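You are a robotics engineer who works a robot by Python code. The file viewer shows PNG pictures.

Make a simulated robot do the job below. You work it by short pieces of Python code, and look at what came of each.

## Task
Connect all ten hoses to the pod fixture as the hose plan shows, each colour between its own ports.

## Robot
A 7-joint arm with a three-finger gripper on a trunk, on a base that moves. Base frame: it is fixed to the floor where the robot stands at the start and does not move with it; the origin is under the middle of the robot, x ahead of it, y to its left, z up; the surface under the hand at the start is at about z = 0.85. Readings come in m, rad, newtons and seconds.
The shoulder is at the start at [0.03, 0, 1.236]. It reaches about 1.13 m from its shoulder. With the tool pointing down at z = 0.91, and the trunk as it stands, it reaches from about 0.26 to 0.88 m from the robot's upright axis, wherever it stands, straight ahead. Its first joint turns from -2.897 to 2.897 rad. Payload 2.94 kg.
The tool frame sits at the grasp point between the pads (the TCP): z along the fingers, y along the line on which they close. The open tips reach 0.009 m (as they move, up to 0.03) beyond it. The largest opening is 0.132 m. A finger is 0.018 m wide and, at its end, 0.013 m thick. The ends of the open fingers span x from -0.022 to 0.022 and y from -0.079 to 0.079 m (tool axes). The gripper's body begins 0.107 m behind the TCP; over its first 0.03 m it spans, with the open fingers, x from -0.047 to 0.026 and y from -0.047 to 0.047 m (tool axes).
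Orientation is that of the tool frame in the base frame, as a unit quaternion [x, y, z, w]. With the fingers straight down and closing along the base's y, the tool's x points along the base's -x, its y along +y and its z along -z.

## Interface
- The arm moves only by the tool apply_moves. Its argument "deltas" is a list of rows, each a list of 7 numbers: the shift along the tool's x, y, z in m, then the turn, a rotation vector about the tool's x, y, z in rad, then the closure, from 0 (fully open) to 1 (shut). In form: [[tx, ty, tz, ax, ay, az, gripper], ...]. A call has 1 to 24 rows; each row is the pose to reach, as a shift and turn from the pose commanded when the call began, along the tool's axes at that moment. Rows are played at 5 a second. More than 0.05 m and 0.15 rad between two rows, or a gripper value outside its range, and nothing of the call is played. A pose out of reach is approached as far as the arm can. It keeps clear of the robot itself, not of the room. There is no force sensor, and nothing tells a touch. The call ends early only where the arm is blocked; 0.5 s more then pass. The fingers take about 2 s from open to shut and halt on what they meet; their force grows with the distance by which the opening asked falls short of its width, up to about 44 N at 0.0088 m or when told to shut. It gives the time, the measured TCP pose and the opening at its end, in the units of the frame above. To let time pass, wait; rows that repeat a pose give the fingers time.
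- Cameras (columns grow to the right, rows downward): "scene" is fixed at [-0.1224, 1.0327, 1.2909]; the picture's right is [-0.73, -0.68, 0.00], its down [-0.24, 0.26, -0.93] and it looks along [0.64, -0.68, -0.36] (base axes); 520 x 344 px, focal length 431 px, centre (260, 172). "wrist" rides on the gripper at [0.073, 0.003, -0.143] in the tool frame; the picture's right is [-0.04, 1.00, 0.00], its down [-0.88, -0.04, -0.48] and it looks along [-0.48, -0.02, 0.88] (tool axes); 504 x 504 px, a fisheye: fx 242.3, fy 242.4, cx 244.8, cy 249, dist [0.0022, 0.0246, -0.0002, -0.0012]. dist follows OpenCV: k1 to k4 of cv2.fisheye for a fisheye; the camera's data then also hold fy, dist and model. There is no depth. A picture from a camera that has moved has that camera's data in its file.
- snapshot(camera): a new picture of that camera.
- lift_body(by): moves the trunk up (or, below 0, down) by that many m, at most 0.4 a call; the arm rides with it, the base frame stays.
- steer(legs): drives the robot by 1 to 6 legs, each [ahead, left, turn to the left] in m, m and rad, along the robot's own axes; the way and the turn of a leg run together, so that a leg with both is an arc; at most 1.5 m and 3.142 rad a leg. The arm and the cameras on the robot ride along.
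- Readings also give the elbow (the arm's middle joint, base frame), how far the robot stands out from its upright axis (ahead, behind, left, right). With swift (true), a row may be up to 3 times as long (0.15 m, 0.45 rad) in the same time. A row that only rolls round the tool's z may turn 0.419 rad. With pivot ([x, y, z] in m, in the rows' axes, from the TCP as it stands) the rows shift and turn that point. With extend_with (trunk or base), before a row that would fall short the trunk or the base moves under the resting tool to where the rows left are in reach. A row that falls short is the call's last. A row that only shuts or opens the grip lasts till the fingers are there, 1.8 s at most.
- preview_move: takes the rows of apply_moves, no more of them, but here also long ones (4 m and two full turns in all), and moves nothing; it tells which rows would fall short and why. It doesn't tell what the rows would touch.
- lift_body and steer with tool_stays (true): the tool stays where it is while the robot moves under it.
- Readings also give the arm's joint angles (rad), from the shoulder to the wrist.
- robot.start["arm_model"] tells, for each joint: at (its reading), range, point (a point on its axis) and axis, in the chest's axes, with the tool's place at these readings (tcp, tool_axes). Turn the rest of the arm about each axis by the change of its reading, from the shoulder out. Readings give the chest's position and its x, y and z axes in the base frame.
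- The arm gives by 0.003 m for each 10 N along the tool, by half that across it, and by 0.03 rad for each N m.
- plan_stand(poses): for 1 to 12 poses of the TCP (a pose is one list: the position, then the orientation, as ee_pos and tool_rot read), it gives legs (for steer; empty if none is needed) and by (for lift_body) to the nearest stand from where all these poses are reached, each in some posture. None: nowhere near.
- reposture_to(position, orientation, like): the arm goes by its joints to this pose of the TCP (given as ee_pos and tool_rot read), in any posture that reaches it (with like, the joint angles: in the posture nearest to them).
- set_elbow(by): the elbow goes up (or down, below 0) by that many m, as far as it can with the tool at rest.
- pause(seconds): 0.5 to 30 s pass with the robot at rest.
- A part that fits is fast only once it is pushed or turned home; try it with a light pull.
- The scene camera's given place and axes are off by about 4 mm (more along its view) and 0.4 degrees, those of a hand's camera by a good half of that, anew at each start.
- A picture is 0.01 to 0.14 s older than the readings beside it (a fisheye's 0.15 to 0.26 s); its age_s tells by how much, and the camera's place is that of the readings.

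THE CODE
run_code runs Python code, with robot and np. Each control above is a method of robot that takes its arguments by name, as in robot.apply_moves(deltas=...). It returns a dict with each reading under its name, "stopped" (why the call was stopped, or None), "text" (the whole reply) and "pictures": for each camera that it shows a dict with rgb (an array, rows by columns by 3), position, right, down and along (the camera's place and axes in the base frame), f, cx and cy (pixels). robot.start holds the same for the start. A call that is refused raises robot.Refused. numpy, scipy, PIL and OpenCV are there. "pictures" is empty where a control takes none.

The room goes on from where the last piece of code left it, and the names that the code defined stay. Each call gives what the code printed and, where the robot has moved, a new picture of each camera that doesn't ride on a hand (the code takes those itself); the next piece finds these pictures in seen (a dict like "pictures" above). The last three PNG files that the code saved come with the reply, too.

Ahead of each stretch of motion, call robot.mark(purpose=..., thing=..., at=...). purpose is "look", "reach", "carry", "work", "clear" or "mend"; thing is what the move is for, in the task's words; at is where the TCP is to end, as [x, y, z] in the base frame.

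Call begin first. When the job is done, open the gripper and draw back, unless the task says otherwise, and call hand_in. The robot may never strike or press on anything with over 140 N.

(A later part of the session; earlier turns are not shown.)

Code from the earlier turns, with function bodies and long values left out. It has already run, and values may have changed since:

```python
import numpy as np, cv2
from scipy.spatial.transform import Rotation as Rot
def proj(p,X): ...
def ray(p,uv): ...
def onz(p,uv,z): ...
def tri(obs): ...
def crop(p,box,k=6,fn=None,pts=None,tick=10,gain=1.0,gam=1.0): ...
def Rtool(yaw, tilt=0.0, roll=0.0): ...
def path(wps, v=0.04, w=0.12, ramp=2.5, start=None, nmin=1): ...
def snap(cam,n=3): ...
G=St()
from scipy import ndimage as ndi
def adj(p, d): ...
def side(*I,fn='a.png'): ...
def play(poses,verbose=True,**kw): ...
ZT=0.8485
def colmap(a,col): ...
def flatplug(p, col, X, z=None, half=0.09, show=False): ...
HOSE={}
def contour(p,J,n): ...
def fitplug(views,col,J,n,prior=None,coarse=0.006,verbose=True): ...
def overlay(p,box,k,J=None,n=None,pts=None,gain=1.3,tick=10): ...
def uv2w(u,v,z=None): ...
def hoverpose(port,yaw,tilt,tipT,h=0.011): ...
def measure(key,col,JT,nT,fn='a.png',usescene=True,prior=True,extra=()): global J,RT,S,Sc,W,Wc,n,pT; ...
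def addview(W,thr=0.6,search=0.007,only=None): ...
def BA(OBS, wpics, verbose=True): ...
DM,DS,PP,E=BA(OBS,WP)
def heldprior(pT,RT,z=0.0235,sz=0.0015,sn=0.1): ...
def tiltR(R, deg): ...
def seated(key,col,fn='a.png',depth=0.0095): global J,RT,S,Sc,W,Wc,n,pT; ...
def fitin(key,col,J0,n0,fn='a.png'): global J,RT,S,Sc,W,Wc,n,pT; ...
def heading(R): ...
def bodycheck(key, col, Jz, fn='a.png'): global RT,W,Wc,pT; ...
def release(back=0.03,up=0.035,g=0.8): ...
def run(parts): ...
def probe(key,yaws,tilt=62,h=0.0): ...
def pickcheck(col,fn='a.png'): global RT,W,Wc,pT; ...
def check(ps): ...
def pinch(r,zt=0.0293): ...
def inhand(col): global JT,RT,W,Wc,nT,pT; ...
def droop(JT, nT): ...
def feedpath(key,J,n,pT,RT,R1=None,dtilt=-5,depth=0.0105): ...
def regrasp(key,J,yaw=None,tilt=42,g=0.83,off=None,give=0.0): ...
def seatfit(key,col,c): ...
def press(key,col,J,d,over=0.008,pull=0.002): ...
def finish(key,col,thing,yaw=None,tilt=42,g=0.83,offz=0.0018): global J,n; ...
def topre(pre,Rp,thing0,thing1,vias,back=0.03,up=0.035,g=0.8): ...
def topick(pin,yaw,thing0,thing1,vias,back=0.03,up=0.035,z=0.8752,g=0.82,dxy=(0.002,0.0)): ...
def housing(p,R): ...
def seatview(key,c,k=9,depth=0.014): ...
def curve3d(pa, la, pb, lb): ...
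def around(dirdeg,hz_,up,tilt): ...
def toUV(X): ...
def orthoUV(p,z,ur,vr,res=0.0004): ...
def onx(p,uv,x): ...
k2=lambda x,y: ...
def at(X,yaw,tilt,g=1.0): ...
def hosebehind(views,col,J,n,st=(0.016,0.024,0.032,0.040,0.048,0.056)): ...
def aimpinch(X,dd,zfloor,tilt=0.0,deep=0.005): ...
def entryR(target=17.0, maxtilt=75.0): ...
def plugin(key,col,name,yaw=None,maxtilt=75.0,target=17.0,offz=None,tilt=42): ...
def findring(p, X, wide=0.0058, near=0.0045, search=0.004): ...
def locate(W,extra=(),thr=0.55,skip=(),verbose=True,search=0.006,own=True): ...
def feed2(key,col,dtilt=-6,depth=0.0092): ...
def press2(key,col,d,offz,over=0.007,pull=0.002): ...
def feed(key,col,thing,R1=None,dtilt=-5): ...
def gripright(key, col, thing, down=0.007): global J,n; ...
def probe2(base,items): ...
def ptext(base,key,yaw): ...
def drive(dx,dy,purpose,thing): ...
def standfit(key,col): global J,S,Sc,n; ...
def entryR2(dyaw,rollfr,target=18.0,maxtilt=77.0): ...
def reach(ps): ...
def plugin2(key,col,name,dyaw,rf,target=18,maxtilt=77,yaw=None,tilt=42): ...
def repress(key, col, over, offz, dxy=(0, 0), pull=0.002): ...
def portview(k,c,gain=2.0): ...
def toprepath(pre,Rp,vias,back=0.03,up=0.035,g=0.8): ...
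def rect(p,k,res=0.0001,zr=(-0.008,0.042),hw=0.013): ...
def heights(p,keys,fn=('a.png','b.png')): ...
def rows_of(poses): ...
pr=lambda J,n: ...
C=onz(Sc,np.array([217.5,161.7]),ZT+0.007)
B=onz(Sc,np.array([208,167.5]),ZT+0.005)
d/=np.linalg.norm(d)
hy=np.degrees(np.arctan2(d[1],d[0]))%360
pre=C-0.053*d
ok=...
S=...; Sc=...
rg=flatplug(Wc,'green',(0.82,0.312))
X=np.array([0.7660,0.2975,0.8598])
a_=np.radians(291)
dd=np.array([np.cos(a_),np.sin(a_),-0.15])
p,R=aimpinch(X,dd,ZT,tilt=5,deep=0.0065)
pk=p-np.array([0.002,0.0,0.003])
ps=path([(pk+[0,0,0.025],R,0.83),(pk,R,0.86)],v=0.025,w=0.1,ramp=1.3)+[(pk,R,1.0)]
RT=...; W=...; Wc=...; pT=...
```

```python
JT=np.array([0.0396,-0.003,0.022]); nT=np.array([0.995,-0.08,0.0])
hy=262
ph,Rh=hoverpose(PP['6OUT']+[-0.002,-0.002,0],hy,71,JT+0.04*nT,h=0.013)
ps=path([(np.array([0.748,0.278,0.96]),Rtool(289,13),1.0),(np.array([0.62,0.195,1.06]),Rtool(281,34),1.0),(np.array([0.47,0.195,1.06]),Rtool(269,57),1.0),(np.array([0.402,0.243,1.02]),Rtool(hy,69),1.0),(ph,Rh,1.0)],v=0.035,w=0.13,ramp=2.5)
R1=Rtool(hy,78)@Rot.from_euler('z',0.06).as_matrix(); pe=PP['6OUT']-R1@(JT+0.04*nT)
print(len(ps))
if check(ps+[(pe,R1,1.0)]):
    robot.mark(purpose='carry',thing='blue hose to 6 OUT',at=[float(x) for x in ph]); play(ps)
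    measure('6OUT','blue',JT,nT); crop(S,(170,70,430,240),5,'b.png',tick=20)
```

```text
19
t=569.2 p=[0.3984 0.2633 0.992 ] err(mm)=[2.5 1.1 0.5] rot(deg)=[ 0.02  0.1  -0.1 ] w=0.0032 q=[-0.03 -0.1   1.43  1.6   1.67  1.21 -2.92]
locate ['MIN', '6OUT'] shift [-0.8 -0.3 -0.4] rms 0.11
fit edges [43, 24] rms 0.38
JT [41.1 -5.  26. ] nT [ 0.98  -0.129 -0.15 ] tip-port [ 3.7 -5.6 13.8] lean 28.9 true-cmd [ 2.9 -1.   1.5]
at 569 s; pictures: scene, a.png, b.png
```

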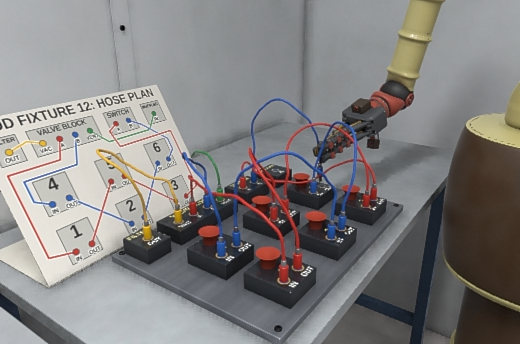

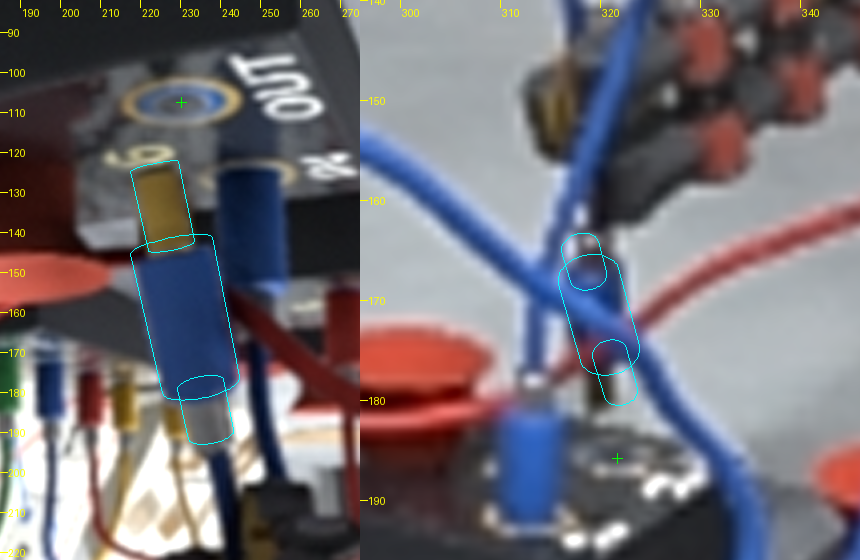

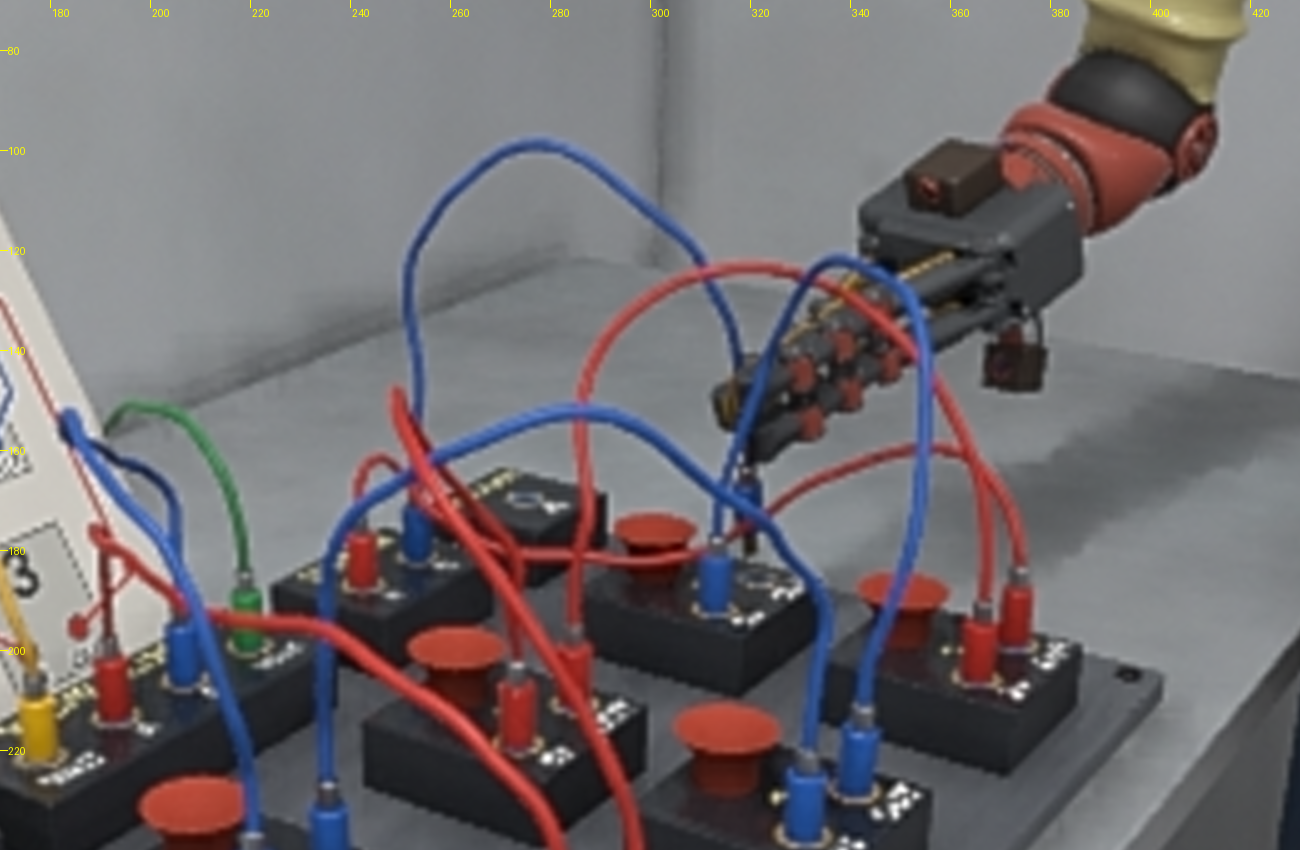

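```python
S=snap('scene',16); Sc=adj(S,DS); us=proj(Sc,PP['6OUT'])
side(crop(S,(308,156,334,192),26,gain=1.5,tick=2,pts=[us]),crop(W,(205,95,255,205),8.5,gain=1.5,tick=5,pts=[proj(Wc,PP['6OUT'])]))
```

```text
at 569 s; pictures: a.png
```

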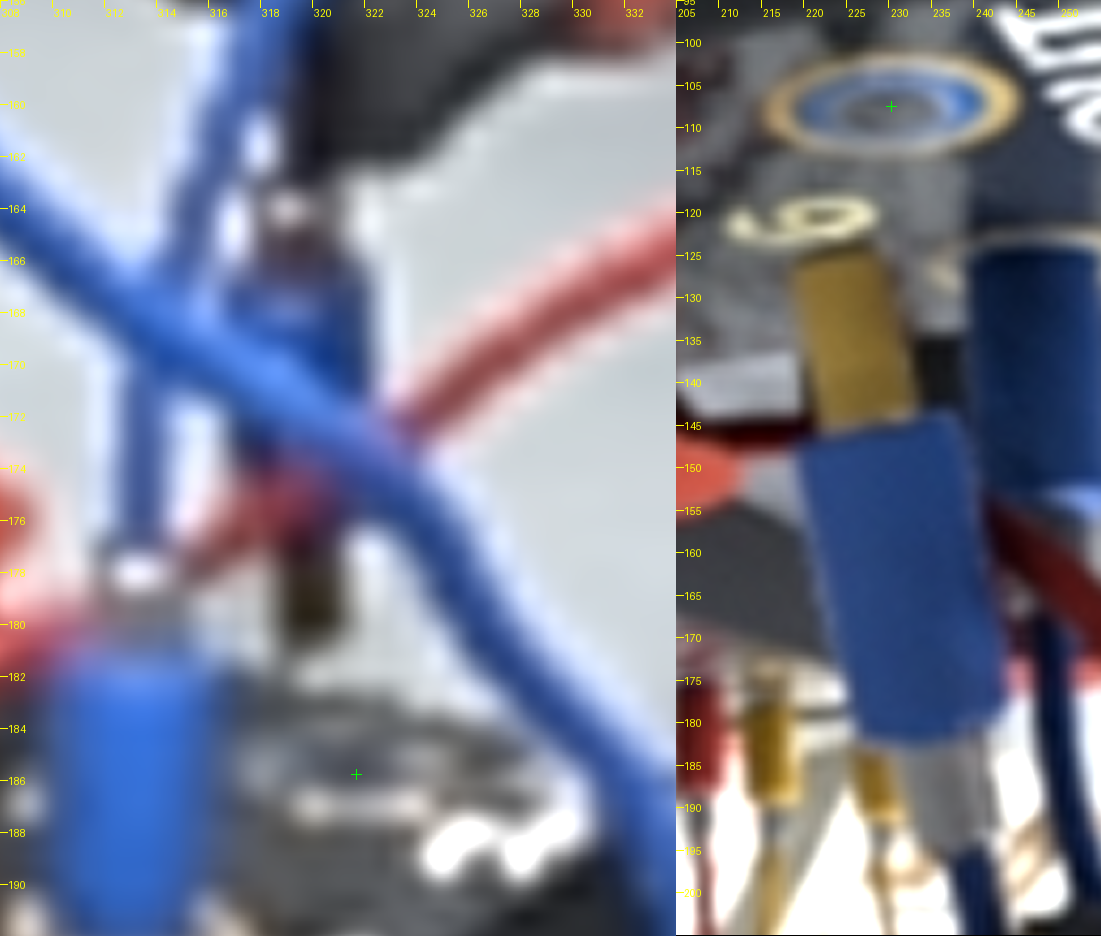

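```python
b=np.array([0.3,0.3])
T,e1=tri([(Sc,np.array([319.95,180.1])+b),(Wc,(224.0,124.6))]); F,e2=tri([(Sc,np.array([319.2,163.7])+b),(Wc,(237.3,194.5))]); print(T-PP['6OUT'],e1,F,e2,np.linalg.norm(T-F))
def sideprior(pts):
    # pts: (distance from J along n, scene column)
    return lambda J,n: np.array([(proj(Sc,J+s*n)[0]-u)/0.12 for s,u in pts])
n0=(T-F)/np.linalg.norm(T-F)
J,n=fitplug([Wc],'blue',T-0.04*n0,n0,sideprior([(0.036,319.9+0.3),(-0.006,319.25+0.3),(0.004,319.4+0.3)]),coarse=0)
print('JT',(RT.T@(J-pT)*1000).round(1),'nT',(RT.T@n).round(3),'tip-port',((J+0.04*n-PP['6OUT'])*1000).round(1),'lean %.1f'%np.degrees(np.arccos(-n[2])),n)
u=proj(Wc,PP['6OUT']); side(overlay(Wc,(u[0]-30,u[1]-15,u[0]+30,u[1]+100),6,J,n,pts=[u]),overlay(Sc,(us[0]-14,us[1]-30,us[0]+12,us[1]+6),19,J,n,pts=[us]))
```

```text
[4.83111695e-03 9.42817264e-05 1.23819237e-02] [array([-0.01, -0.01]), array([ 0.02, -0.03])] [0.40316251 0.27139043 0.95484313] [array([-0.19, -0.51]), array([ 0.8 , -1.52])] 0.04968709849995601
fit edges [45] rms 0.47
JT [41.  -4.5 23.7] nT [ 0.986 -0.159  0.047] tip-port [ 5.2 -0.5 11.8] lean 18.8 [ 0.11733784 -0.3009884  -0.94638143]
at 569 s; pictures: a.png
```

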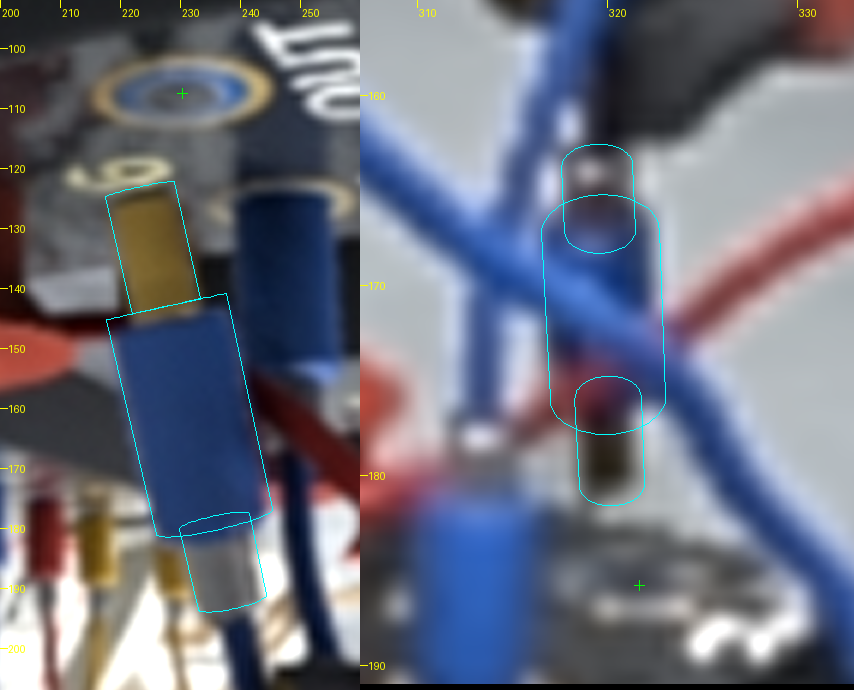

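```python
J=J-0.0009*n; JT=RT.T@(J-pT); nT=RT.T@n
R1,t,l=entryR2(0,0.8,17.5,77); print(t,l)
fa,fb,n1=feedpath('6OUT',J,n,pT,RT,R1,dtilt=-9)
if check(fa+fb):
    robot.mark(purpose='work',thing='blue into 6 OUT',at=[float(x) for x in fb[-1][0]]); play(fa)
    W=snap('wrist',3); S=snap('scene',10); Sc=adj(S,DS); Wc,pT,RT=locate(W,skip=('6OUT',)); port=PP['6OUT']
    J=pT+RT@JT; n=RT@nT; print('rigid tip',((J+0.04*n-port)*1000).round(1),((pT-G.cp)*1000).round(1))
    u=proj(Wc,port); side(overlay(Wc,(u[0]-30,u[1]-15,u[0]+30,u[1]+80),7,J,n,pts=[u]),crop(Wc,(u[0]-20,u[1]-10,u[0]+20,u[1]+28),12,tick=5,gain=1.5),overlay(Sc,(us[0]-14,us[1]-26,us[0]+12,us[1]+6),19,J,n,pts=[us]))
```

```text
70.0 17.697815007398134
t=571.3 p=[0.4023 0.263  0.9785] err(mm)=[1.1 1.  2. ] rot(deg)=[-0.3  -0.09 -0.26] w=0.0027 q=[-0.04 -0.06  1.41  1.6   1.68  1.18 -2.81]
locate ['6OUT', 'MIN'] shift [ 0.  -0.7 -0.1] rms 0.08
rigid tip [-1.7 -1.6 -2.2] [ 1.1 -0.4  2.1]
at 571 s; pictures: scene, a.png
```

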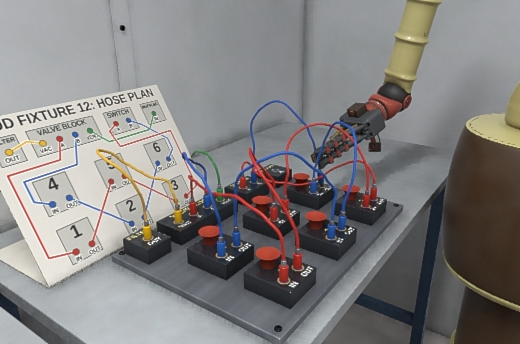

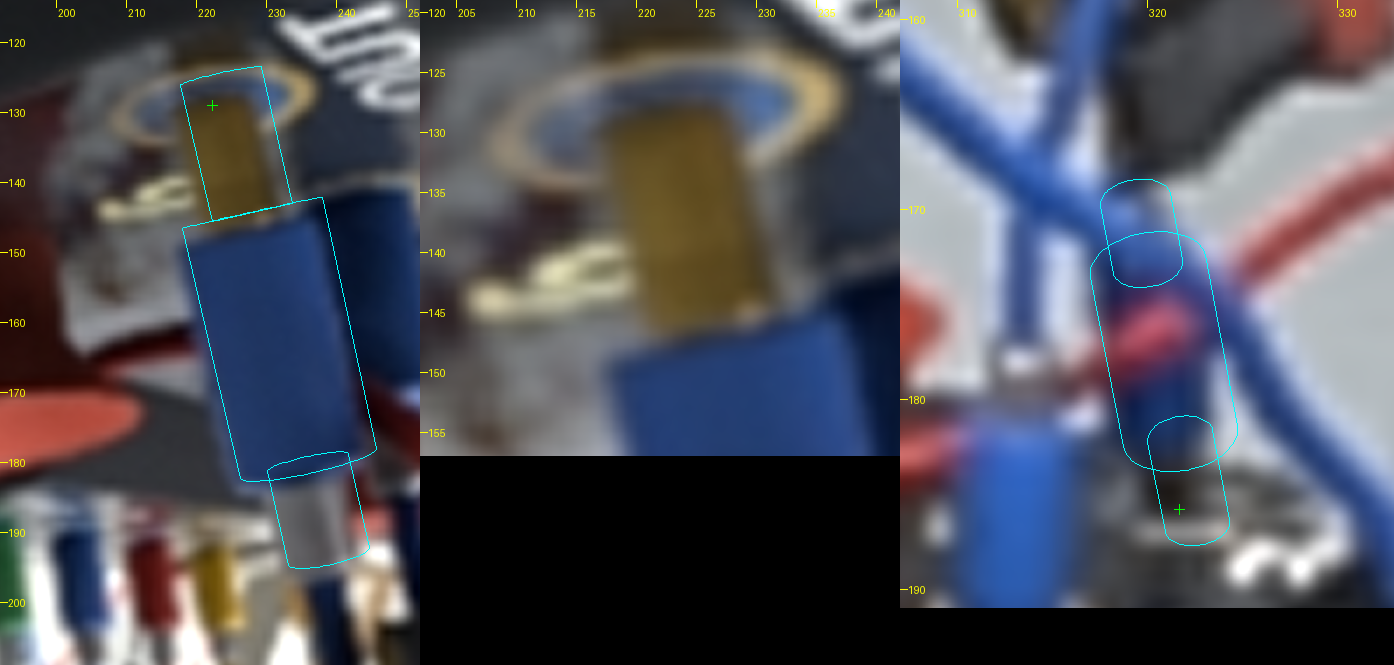

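```python
hp=heldprior(pT,RT,z=0.0237,sz=0.001,sn=0.1); pr=lambda J,n: np.r_[hp(J,n),(J+n*(port[2]-J[2])/n[2]-port)[:2]/0.0004]
J,n=fitplug([Wc],'blue',J,n,pr,coarse=0,smax=0.034)
print('JT',(RT.T@(J-pT)*1000).round(1),'tip-port',((J+0.04*n-port)*1000).round(1),'lean %.1f'%np.degrees(np.arccos(-n[2])),n)
G.sc=False; ok=feed2('6OUT','blue',dtilt=-8); print(ok,n)
```

```text
fit edges [30] rms 0.21
JT [38.5 -5.1 23.7] tip-port [-0.1 -0.3 -1.1] lean 17.4 [ 0.00291168 -0.2991057  -0.95421554]
t=572.3 p=[0.4032 0.2544 0.9745] err(mm)=[ 0.7 -0.3  2.7] rot(deg)=[-0.02  0.29  0.17] w=0.0027 q=[-0.06 -0.1   1.35  1.64  1.6   1.04 -2.72]
locate ['6OUT'] shift [0.3 0.6 1.6] rms 0.07
fit edges [21] rms 0.25
JT [37.3 -5.4 23.8] tip-port [-1.   0.6 -4.5] lean 3.6 true-cmd [2.4 0.8 4.9]
True [-0.06075193  0.01238438 -0.99807606]
at 572 s; pictures: scene, a.png
```

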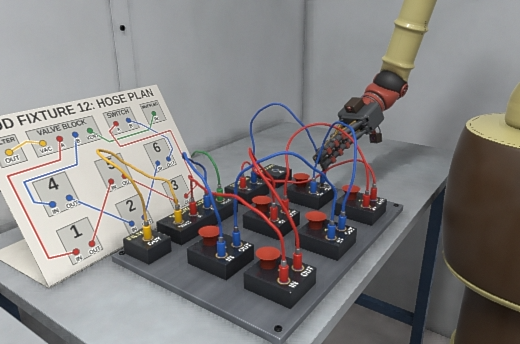

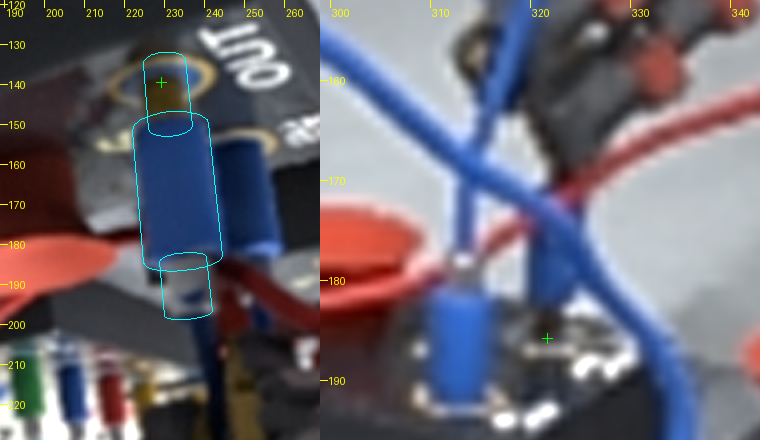

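```python
G.sc=True
finish('6OUT','blue','blue plug in 6 OUT',yaw=268,offz=0.003)
```

```text
t=574.9 p=[0.4013 0.2477 0.9429] err(mm)=[0.1 0.3 0.3] rot(deg)=[ 0.03  0.38 -0.11] w=0.0220 q=[-0.18 -0.12  1.25  1.67  1.4   0.73 -2.62]
locate ['6OUT', 'MIN'] shift [-1.1 -0.6  0.4] rms 0.10
fit edges [21] rms 0.30
depth 5.6 JT [ 1.8 -4.8 18.5] true-cmd [ 1.9 -0.5  3.5]
look first
at 575 s; pictures: scene, a.png
```

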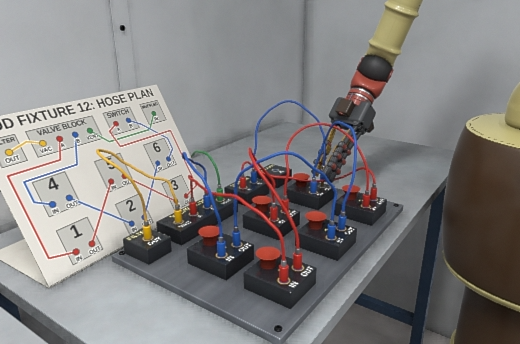

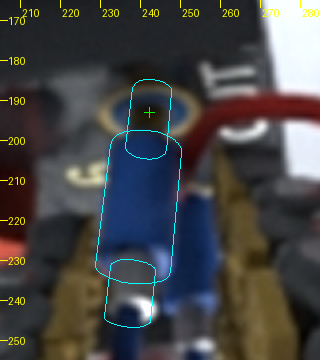

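```python
W=snap('wrist',6); S=snap('scene',10); Sc=adj(S,DS); Wc,pT,RT=locate(W,skip=('6OUT',))
crop(W,(190,150,400,300),6,'a.png',gain=1.9,tick=10); crop(S,(280,140,390,215),11,'b.png',gain=1.4)
```

```text
locate ['6OUT', 'MIN'] shift [-0.9 -0.7  0.4] rms 0.10
at 575 s; pictures: a.png, b.png
```

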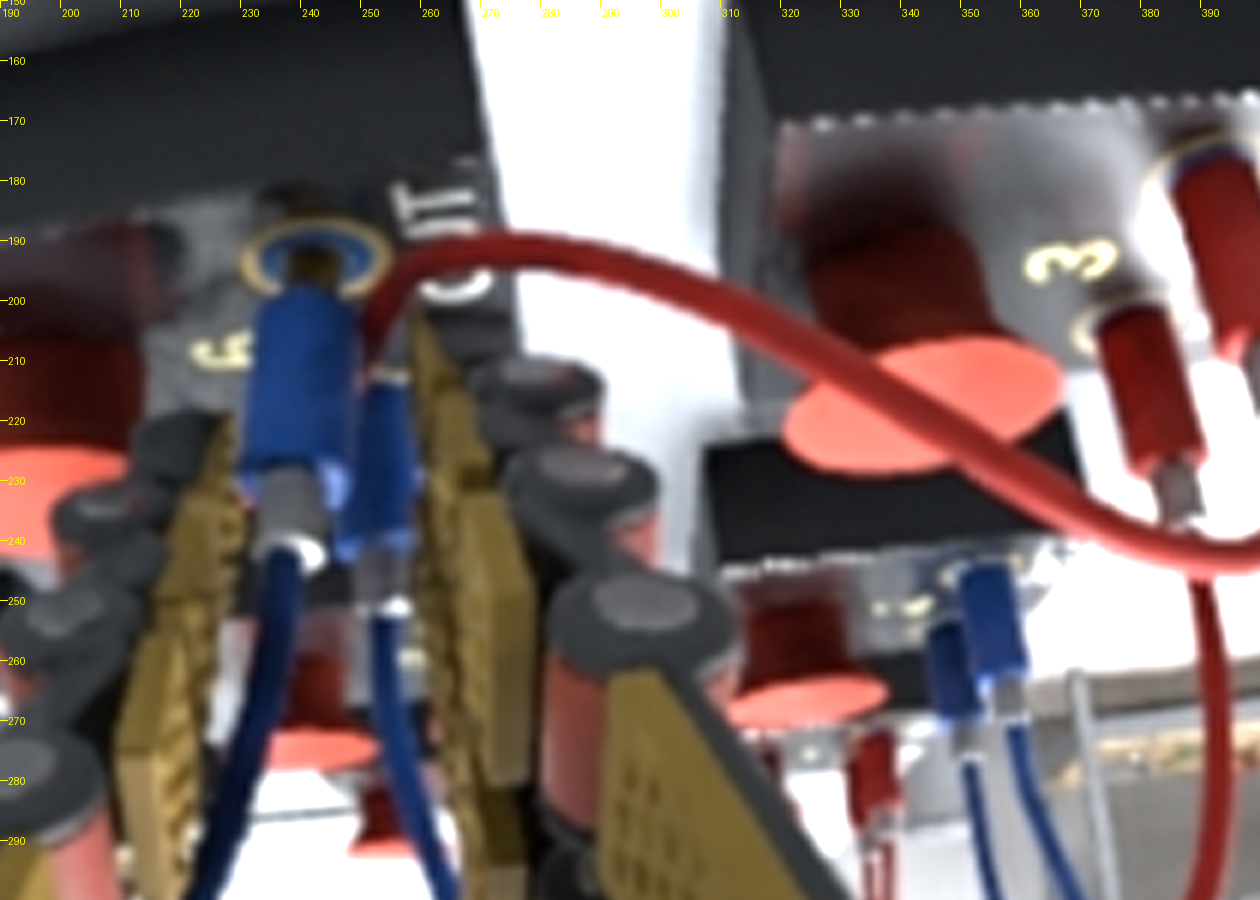

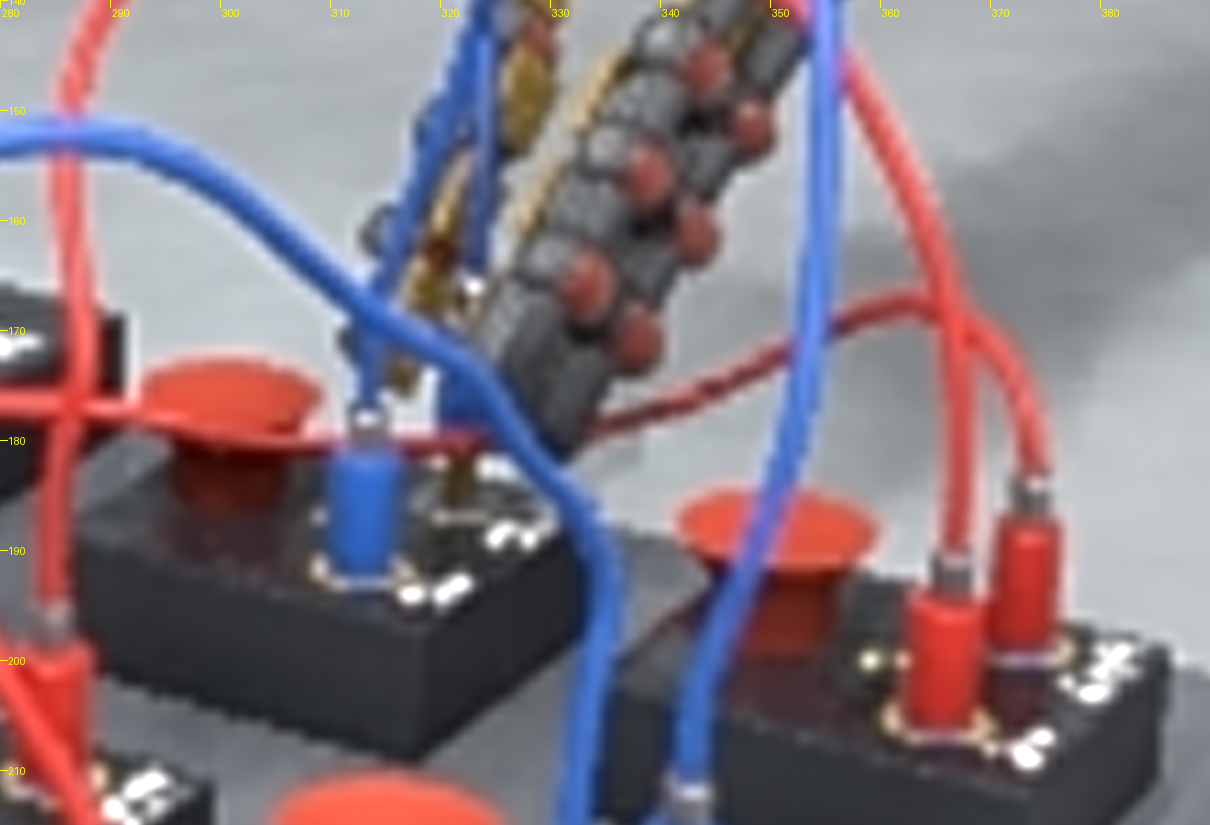

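```python
sp=[(300,179.3),(308,180),(318,180.3),(324,180),(333,179.2),(340,177),(347,174),(355,170),(362,167.5),(368,169.5),(373,177)]
for uv,X in curve3d(Wc,[(250.5,209),(252.5,203),(255.5,197),(260,193.7),(268,191.8),(278,191.5),(290,194),(305,200),(325,210.5),(350,225),(375,238)],Sc,sp): print(uv,((X-PP['6OUT'])*1000).round(1),(RT.T@(X-pT)*1000).round(1))
print(np.round((pT-PP['6OUT'])*1000,1))
```

```text
(250.5, 209) [-5.5 -1.4 15.9] [15.2  5.1 31.3]
(252.5, 203) [-7.4 -8.4 14.8] [21.2  6.7 27.4]
(255.5, 197) [ -9.9 -15.3  14. ] [27.   9.  23.4]
(260, 193.7) [-13.3 -19.6  14.1] [30.2 12.1 20.3]
(268, 191.8) [-18.7 -24.   15.8] [32.5 17.3 16. ]
(278, 191.5) [-25.  -28.6  19. ] [34.1 23.5 10.5]
(290, 194) [-32.3 -31.6  23.3] [33.7 30.7  5.1]
(305, 200) [-41.1 -33.1  29.2] [31.1 39.5 -0.5]
(325, 210.5) [-52.7 -33.9  37.7] [26.5 51.1 -7.7]
(350, 225) [-67.3 -34.   48.4] [ 19.9  65.7 -16. ]
(375, 238) [-83.3 -32.9  57.4] [ 13.6  81.8 -22.4]
[ -0.6 -11.1  49.3]
at 575 s; pictures: none, as the robot has not moved
```

```python
F,e=tri([(Sc,np.array([323.0,165.8])+0.3),(Wc,(238.3,241.8))]); port=PP['6OUT']; print((F-port)*1000,e)
pr=lambda J,n: np.r_[(J+n*(port[2]-J[2])/n[2]-port)[:2]/0.0004,(proj(Sc,J-0.01*n)[0]-323.3)/0.15]
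n0=(port-F)/np.linalg.norm(port-F); J,n=fitplug([Wc],'blue',F+0.0105*n0,n0,pr,coarse=0,smax=0.028)
print(n.round(3),'tip',((J+0.04*n-port)*1000).round(1),'JT',(RT.T@(J-pT)*1000).round(1))
side(overlay(Wc,(205,165,285,275),7,J,n,pts=[proj(Wc,port)],gain=1.7))
```

```text
[ 4.16017298 -8.76027701 45.51656714] [array([0.09, 0.1 ]), array([-0.3 ,  0.32])]
fit edges [21] rms 0.14
[-0.093  0.186 -0.978] tip [-0.2  0.6 -3. ] JT [ 5.5 -4.  12.7]
at 575 s; pictures: a.png
```

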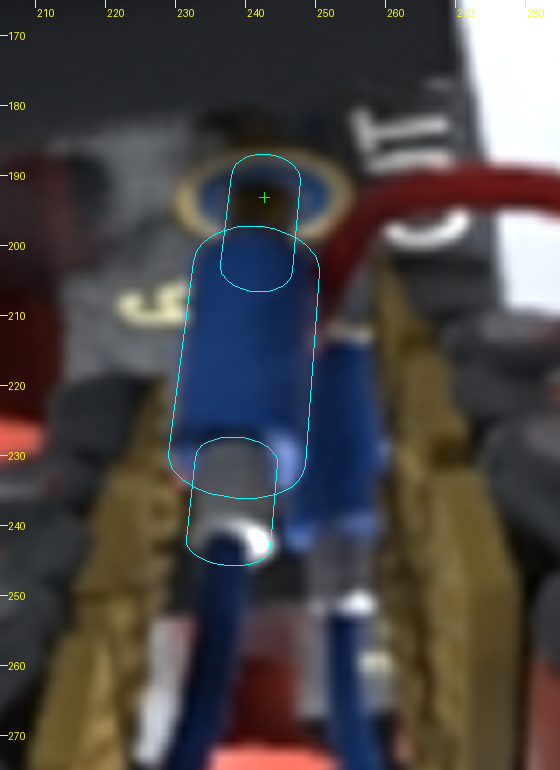

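```python
d=gripright('6OUT','blue','blue plug in 6 OUT',down=0.0065); print(G.w)
crop(W,(205,165,305,275),7,'b.png',gain=1.9)
```

```text
lean away -10.6 shift [ 0.1 -5.3  0.3]
t=578.0 p=[0.4019 0.2516 0.9431] err(mm)=[0.2 0.5 4.5] rot(deg)=[ 0.25  0.24 -0.04] w=0.0136 q=[-0.28 -0.09  1.13  1.72  1.27  0.56 -2.42]
locate ['MIN'] shift [0.8 0.  0.9] rms 0.07
fit edges [27] rms 0.18
depth 7.7 JT [ 2.9 -0.3 17.7] true-cmd [1.5 0.1 6.9]
0.0136
at 578 s; pictures: scene, a.png, b.png
```

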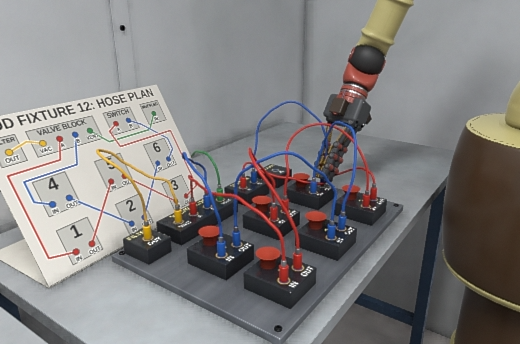

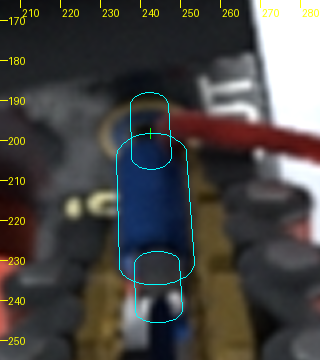

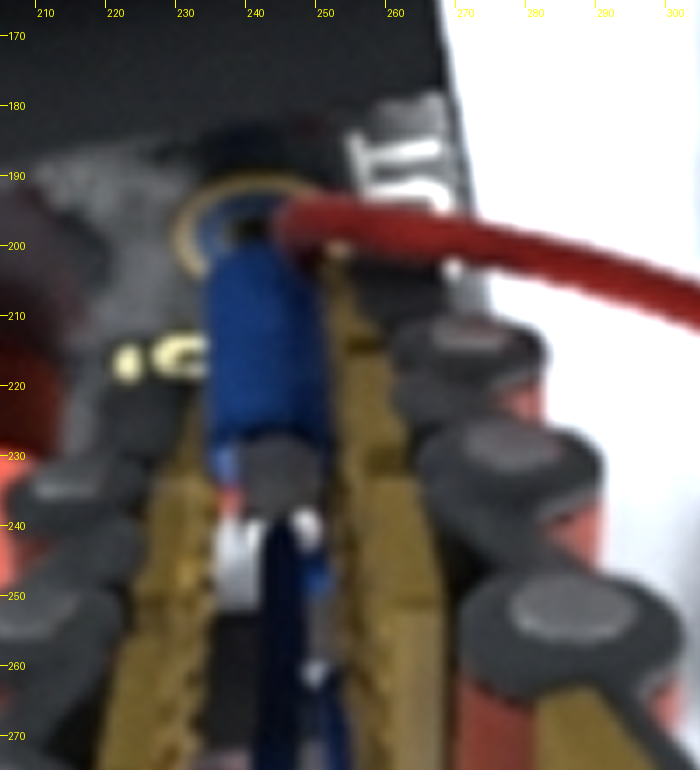

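```python
press2('6OUT','blue',d,0.0033,over=0.008)
```

```text
t=579.0 p=[0.4028 0.2514 0.9386] err(mm)=[ 1.1  0.3 10.2] rot(deg)=[0.51 0.29 0.06] w=0.0136 q=[-0.28 -0.08  1.15  1.7   1.28  0.56 -2.44]
t=579.7 p=[0.4025 0.252  0.9378] err(mm)=[ 0.8  0.9 -1.5] rot(deg)=[ 0.1   0.24 -0.04] w=0.0136 q=[-0.29 -0.09  1.14  1.72  1.28  0.56 -2.42]
travel 4.9, give on push 8.8, rise on pull 0.67, give on pull -1.3, depth 13.5
at 580 s; pictures: scene, a.png
```

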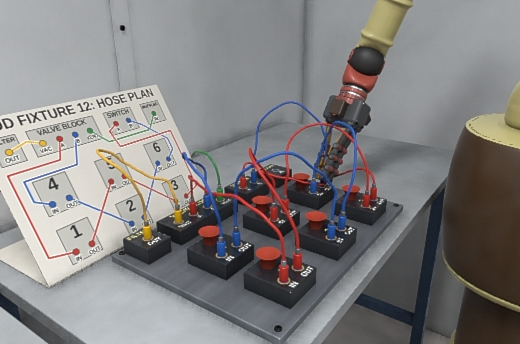

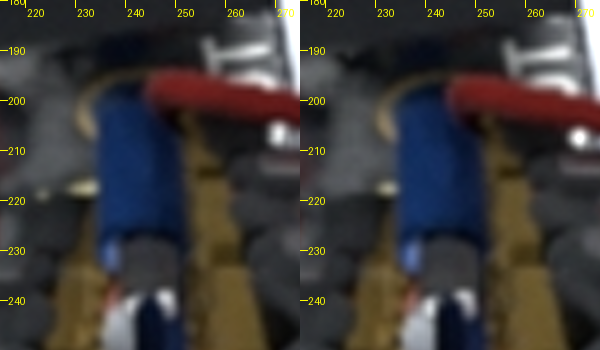

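```python
W=snap('wrist',6); S=snap('scene',16); Sc=adj(S,DS); Wc,pT,RT=locate(W,skip=('6OUT',)); port=PP['6OUT']
u=proj(Wc,port); us=proj(Sc,port); J0=port+[0,0,0.0265]; n0=np.array([0,0,-1.0])
side(overlay(Wc,(u[0]-20,u[1]-15,u[0]+25,u[1]+55),10,J0,n0,gain=2.2),crop(Wc,(u[0]-20,u[1]-15,u[0]+25,u[1]+55),10,gain=2.2),crop(Sc,(306,162,334,197),20,gain=1.5,pts=[proj(Sc,PP[k]+[0,0,z]) for k in ('6OUT','6IN') for z in (0,0.0365)]))
```

```text
locate ['MIN'] shift [-0.4 -0.5 -1.1] rms 0.07
at 580 s; pictures: a.png
```

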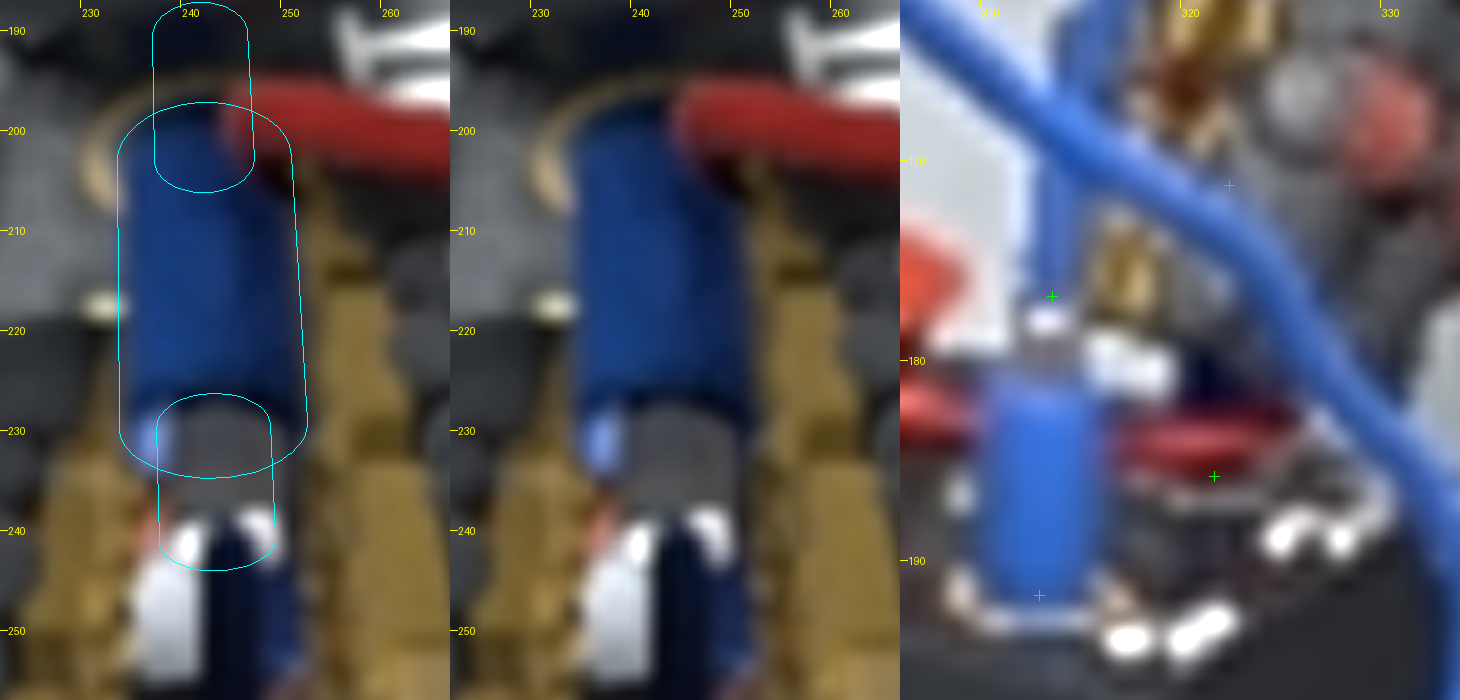

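```python
z0=G.p[2]; repress('6OUT','blue',0.0135,0.0033); print((z0-G.p[2])*1000)
```

```text
t=581.0 p=[0.4023 0.2514 0.9354] err(mm)=[ 0.6  0.3 11.6] rot(deg)=[0.33 0.27 0.14] w=0.0136 q=[-0.28 -0.08  1.16  1.7   1.29  0.56 -2.44]
t=581.7 p=[0.4023 0.2519 0.9354] err(mm)=[ 0.6  0.8 -0.2] rot(deg)=[-0.06  0.2   0.12] w=0.0136 q=[-0.29 -0.09  1.16  1.71  1.28  0.55 -2.43]
travel 3.7, rise on pull -0.36, give on pull -1.7, depth 17.4
2.3999999999999577
at 582 s; pictures: scene, a.png
```

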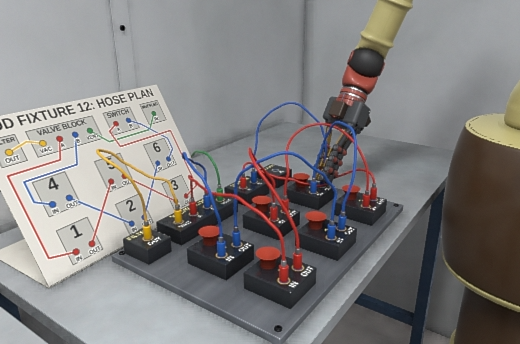

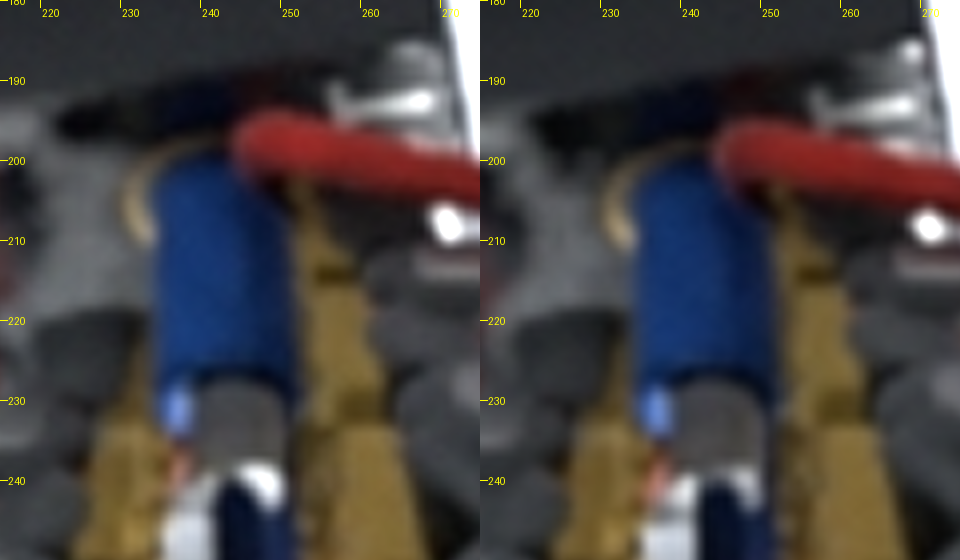

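```python
c,zb=housing(np.zeros(3),np.eye(3)); print('housing centre in tool',c,zb)
c,zb=housing(np.zeros(3),Rtool(0,90)); print(c,zb)
c,zb=housing(np.zeros(3),Rtool(0,0)); print(c,zb)
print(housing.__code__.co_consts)
print(HOSE['g2'])
```

```text
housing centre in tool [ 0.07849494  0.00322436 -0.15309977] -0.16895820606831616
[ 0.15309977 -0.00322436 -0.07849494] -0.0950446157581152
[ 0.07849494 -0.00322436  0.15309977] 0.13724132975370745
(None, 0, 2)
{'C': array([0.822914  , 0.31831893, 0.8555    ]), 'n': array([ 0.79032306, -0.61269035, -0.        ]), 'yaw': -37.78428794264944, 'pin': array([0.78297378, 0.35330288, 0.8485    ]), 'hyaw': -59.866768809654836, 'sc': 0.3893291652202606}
at 582 s; pictures: none, as the robot has not moved
```

```python
pre=np.array([0.778,0.345,0.945]); Rp=Rtool(305,8)
ok=topre(pre,Rp,'blue plug in 6 OUT','free end of the green hose',[(np.array([0.405,0.19,1.03]),Rtool(270,26)),(np.array([0.50,0.14,1.07]),Rtool(278,15)),(np.array([0.68,0.22,1.07]),Rtool(294,8)),(pre+[-0.008,-0.02,0.06],Rp)],back=0.006,up=0.035,g=0.79)
print(ok)
if ok:
    W=snap('wrist',3); S=snap('scene',10); Sc=adj(S,DS); Wc,pT,RT=locate(W)
    r=flatplug(Wc,'green',(0.823,0.318)); print(r,((pT-G.cp)*1000).round(1))
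    crop(W,(60,40,440,370),2.8,'a.png',gain=1.2,tick=20); crop(S,(160,70,400,240),6,'b.png',tick=20)
```

```text
t=584.5 p=[0.4055 0.1907 1.0324] err(mm)=[-0.1 -0.4  0.9] rot(deg)=[-0.17  0.07 -0.32] w=0.0258 q=[-0.19 -0.17  0.86  1.93  0.85  0.61 -2.1 ]
t=587.9 p=[0.7803 0.3444 0.9478] err(mm)=[ 1.7 -1.7  1.3] rot(deg)=[-0.22  0.13 -0.01] w=0.0281 q=[-0.39  1.13  0.23  0.62  0.14  1.2  -1.85]
True
locate ['MIN'] shift [-0.8 -0.3  1.3] rms 0.12
{'C': array([0.81943663, 0.31916809, 0.8555    ]), 'n': array([ 0.79567961, -0.60571773, -0.        ]), 'yaw': -37.28050673707303, 'pin': array([0.7783312 , 0.35267089, 0.8485    ]), 'hyaw': -43.364065440518026, 'sc': 0.6319136619567871} [ 1.1 -2.3  3.1]
at 588 s; pictures: scene, a.png, b.png
```

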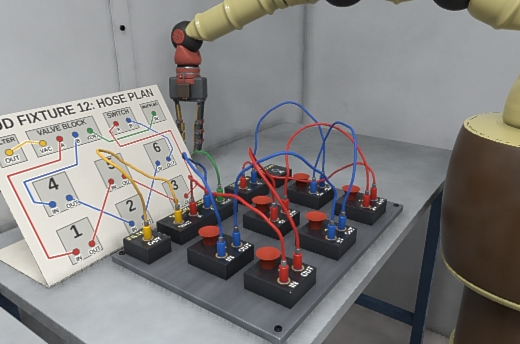

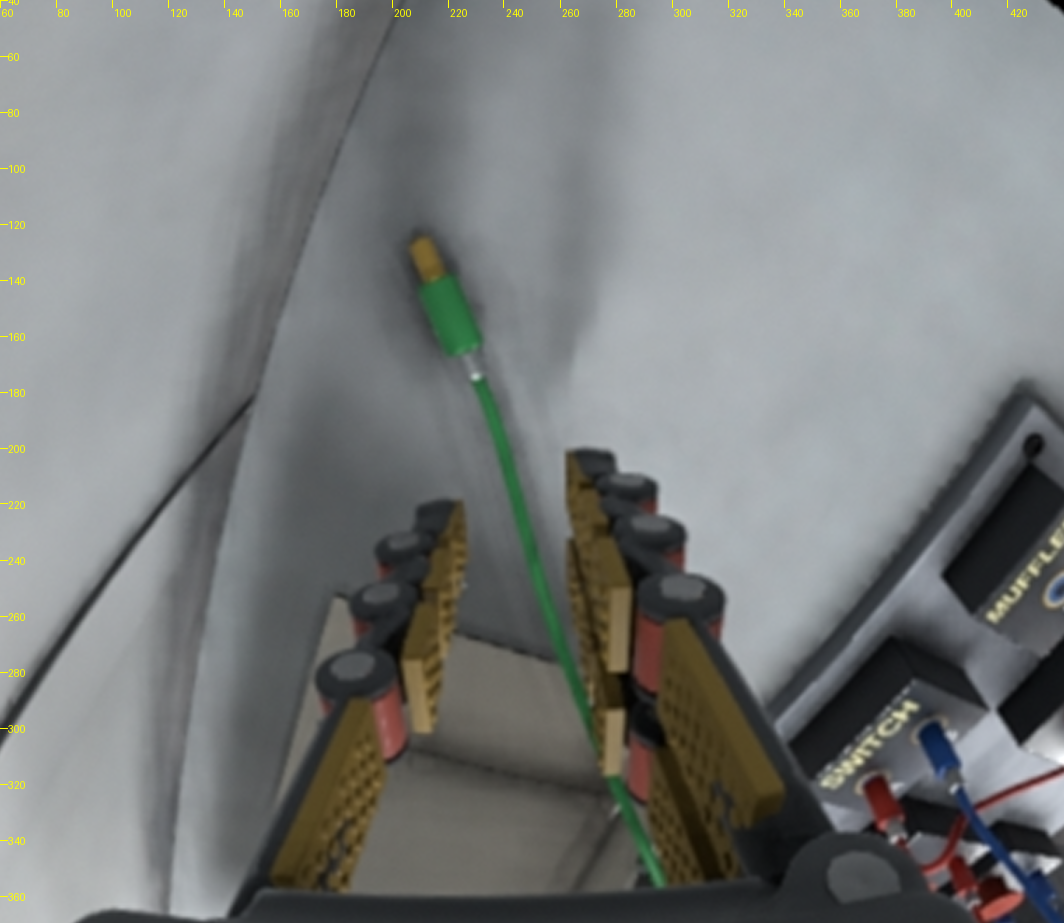

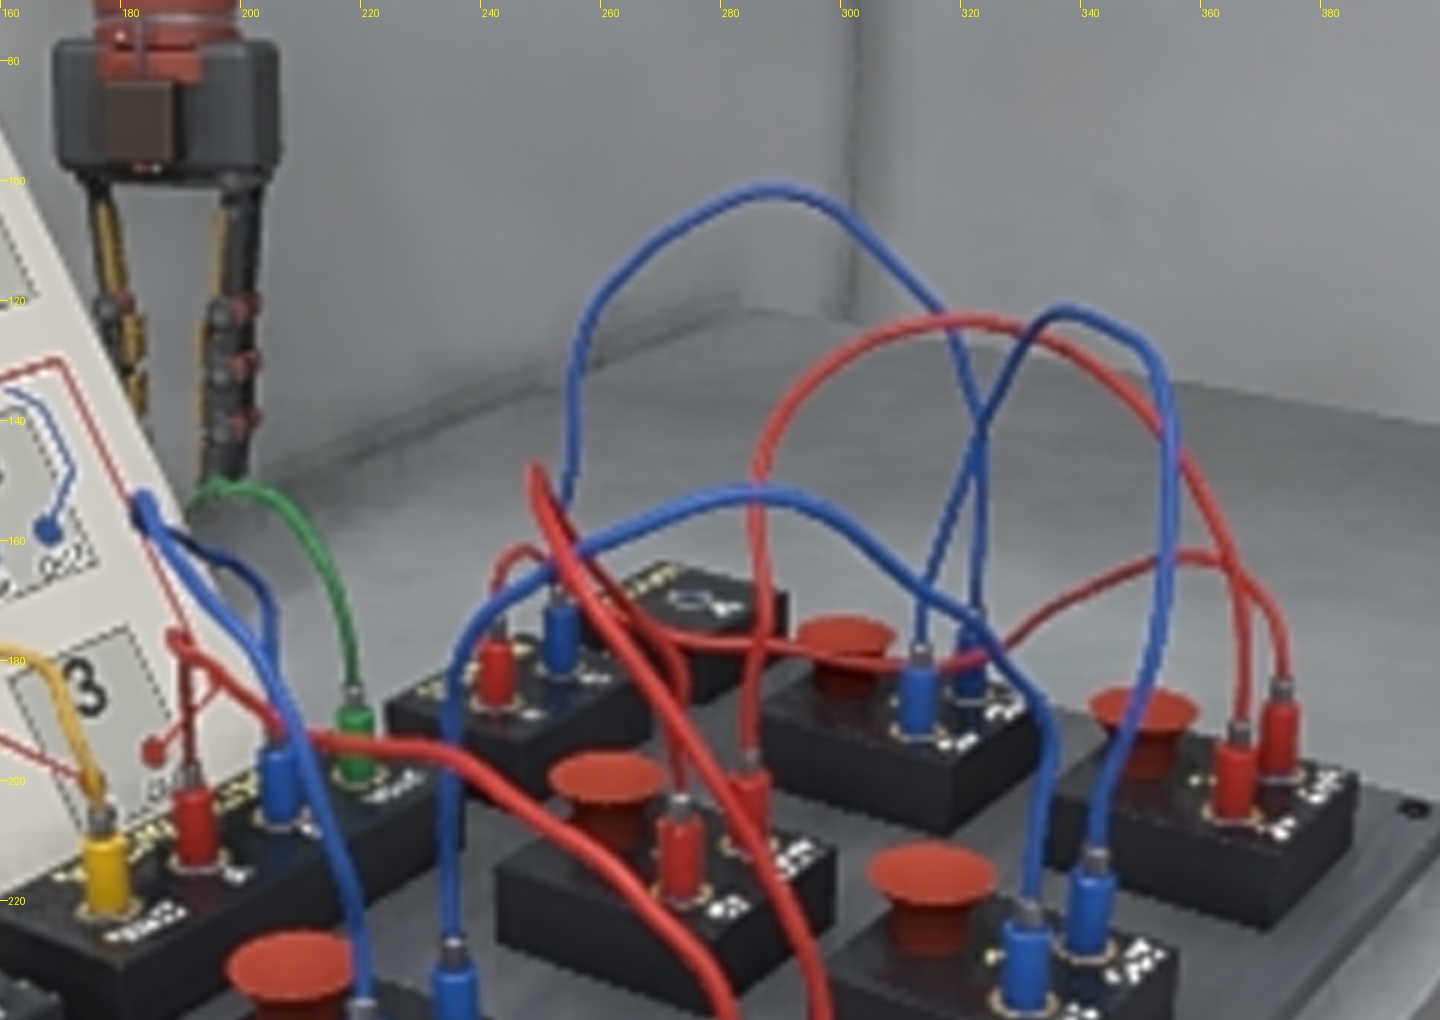

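```python
cam0=np.array([0.7812,0.2908,0.9381])+Rtool(284.5)@np.array([0.073,0.003,-0.143])
m=ndi.gaussian_filter(colmap(W['rgb'],'green'),0.7); pts=[]
for y in range(180,352,4):
    x0=int(231+(y-178)*0.31+max(0,y-280)*0.13); xs=np.arange(x0-9,x0+10); w_=np.clip(m[y,xs]-0.08,0,1)
    if w_.sum()>0.3: pts.append(((xs*w_).sum()/w_.sum(),y))
pts=np.array(pts); rb=ray(Wc,pts)
for P in ([0.789,0.345,0.8585],[0.759,0.383,0.8585],[0.716,0.428,0.8585]):
    d=np.array(P)-cam0; d/=np.linalg.norm(d); N=np.cross(d,Wc['position']-cam0); N/=np.linalg.norm(N); e=rb@N
    for i in np.where(e[:-1]*e[1:]<=0)[0]:
        f=e[i]/(e[i]-e[i+1]); rr=rb[i]*(1-f)+rb[i+1]*f; t=np.linalg.lstsq(np.c_[d,-rr],Wc['position']-cam0,rcond=None)[0]; print((cam0+d*t[0]).round(4),pts[i])
print(onz(Wc,np.array([230.,175]),ZT+0.008))
```

```text
[0.7893 0.3399 0.8675] [235.67873709 188.        ]
[0.7642 0.3603 0.8894] [247.07710325 228.        ]
[0.7313 0.3884 0.9007] [259.23569313 268.        ]
[0.8004445  0.33368304 0.8565    ]
at 588 s; pictures: none, as the robot has not moved
```

```python
W=snap('wrist',8); Wc,pT,RT=locate(W,verbose=False)
def low(J,n):
    s=np.hypot(n[0],n[1]); return min((J+0.04*n)[2]-0.004*s,(J+0.026*n)[2]-0.007*s)
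for sl in (0.1,0.3,0.5):
    n0=np.array([0.7957,-0.6057,0])*np.cos(sl)+[0,0,-np.sin(sl)]; J0=r['C']-0.013*n0+[0,0,0.02*sl]
    J,n=fitplug([Wc],'green',J0,n0,lambda J,n:np.array([(low(J,n)-ZT)/0.0004]),coarse=0.003); print(J.round(4),n.round(3),(J-0.04*n).round(4))
m=colmap(W['rgb'],'green'); a=W['rgb'].astype(float)
for y0 in (182,195,210,225,240,255):
    ws=[]
    for y in range(y0,y0+10):
        x0=int(round(np.interp(y,pts[:,1],pts[:,0]))); row=a[y,x0-7:x0+8,0]; bg=np.linspace(row[:2].mean(),row[-2:].mean(),15); ws.append(np.sum((bg-row)/(bg[7]-row[6:9].min()))*np.cos(0.29))
    print(y0,np.round(np.median(ws),2))
side(overlay(Wc,(190,110,270,230),7,J,n,gain=1.5))
```

```text
fit edges [48] rms 0.16
[0.8091 0.3255 0.8591] [ 0.803 -0.579 -0.143] [0.777  0.3487 0.8649]
fit edges [47] rms 0.16
[0.809  0.3253 0.8608] [ 0.8   -0.563 -0.21 ] [0.777  0.3478 0.8692]
fit edges [47] rms 0.16
[0.809  0.3253 0.8608] [ 0.799 -0.563 -0.21 ] [0.777  0.3478 0.8692]
182 5.96
195 5.63
210 5.22
225 5.46
240 5.47
255 5.99
at 588 s; pictures: a.png
```

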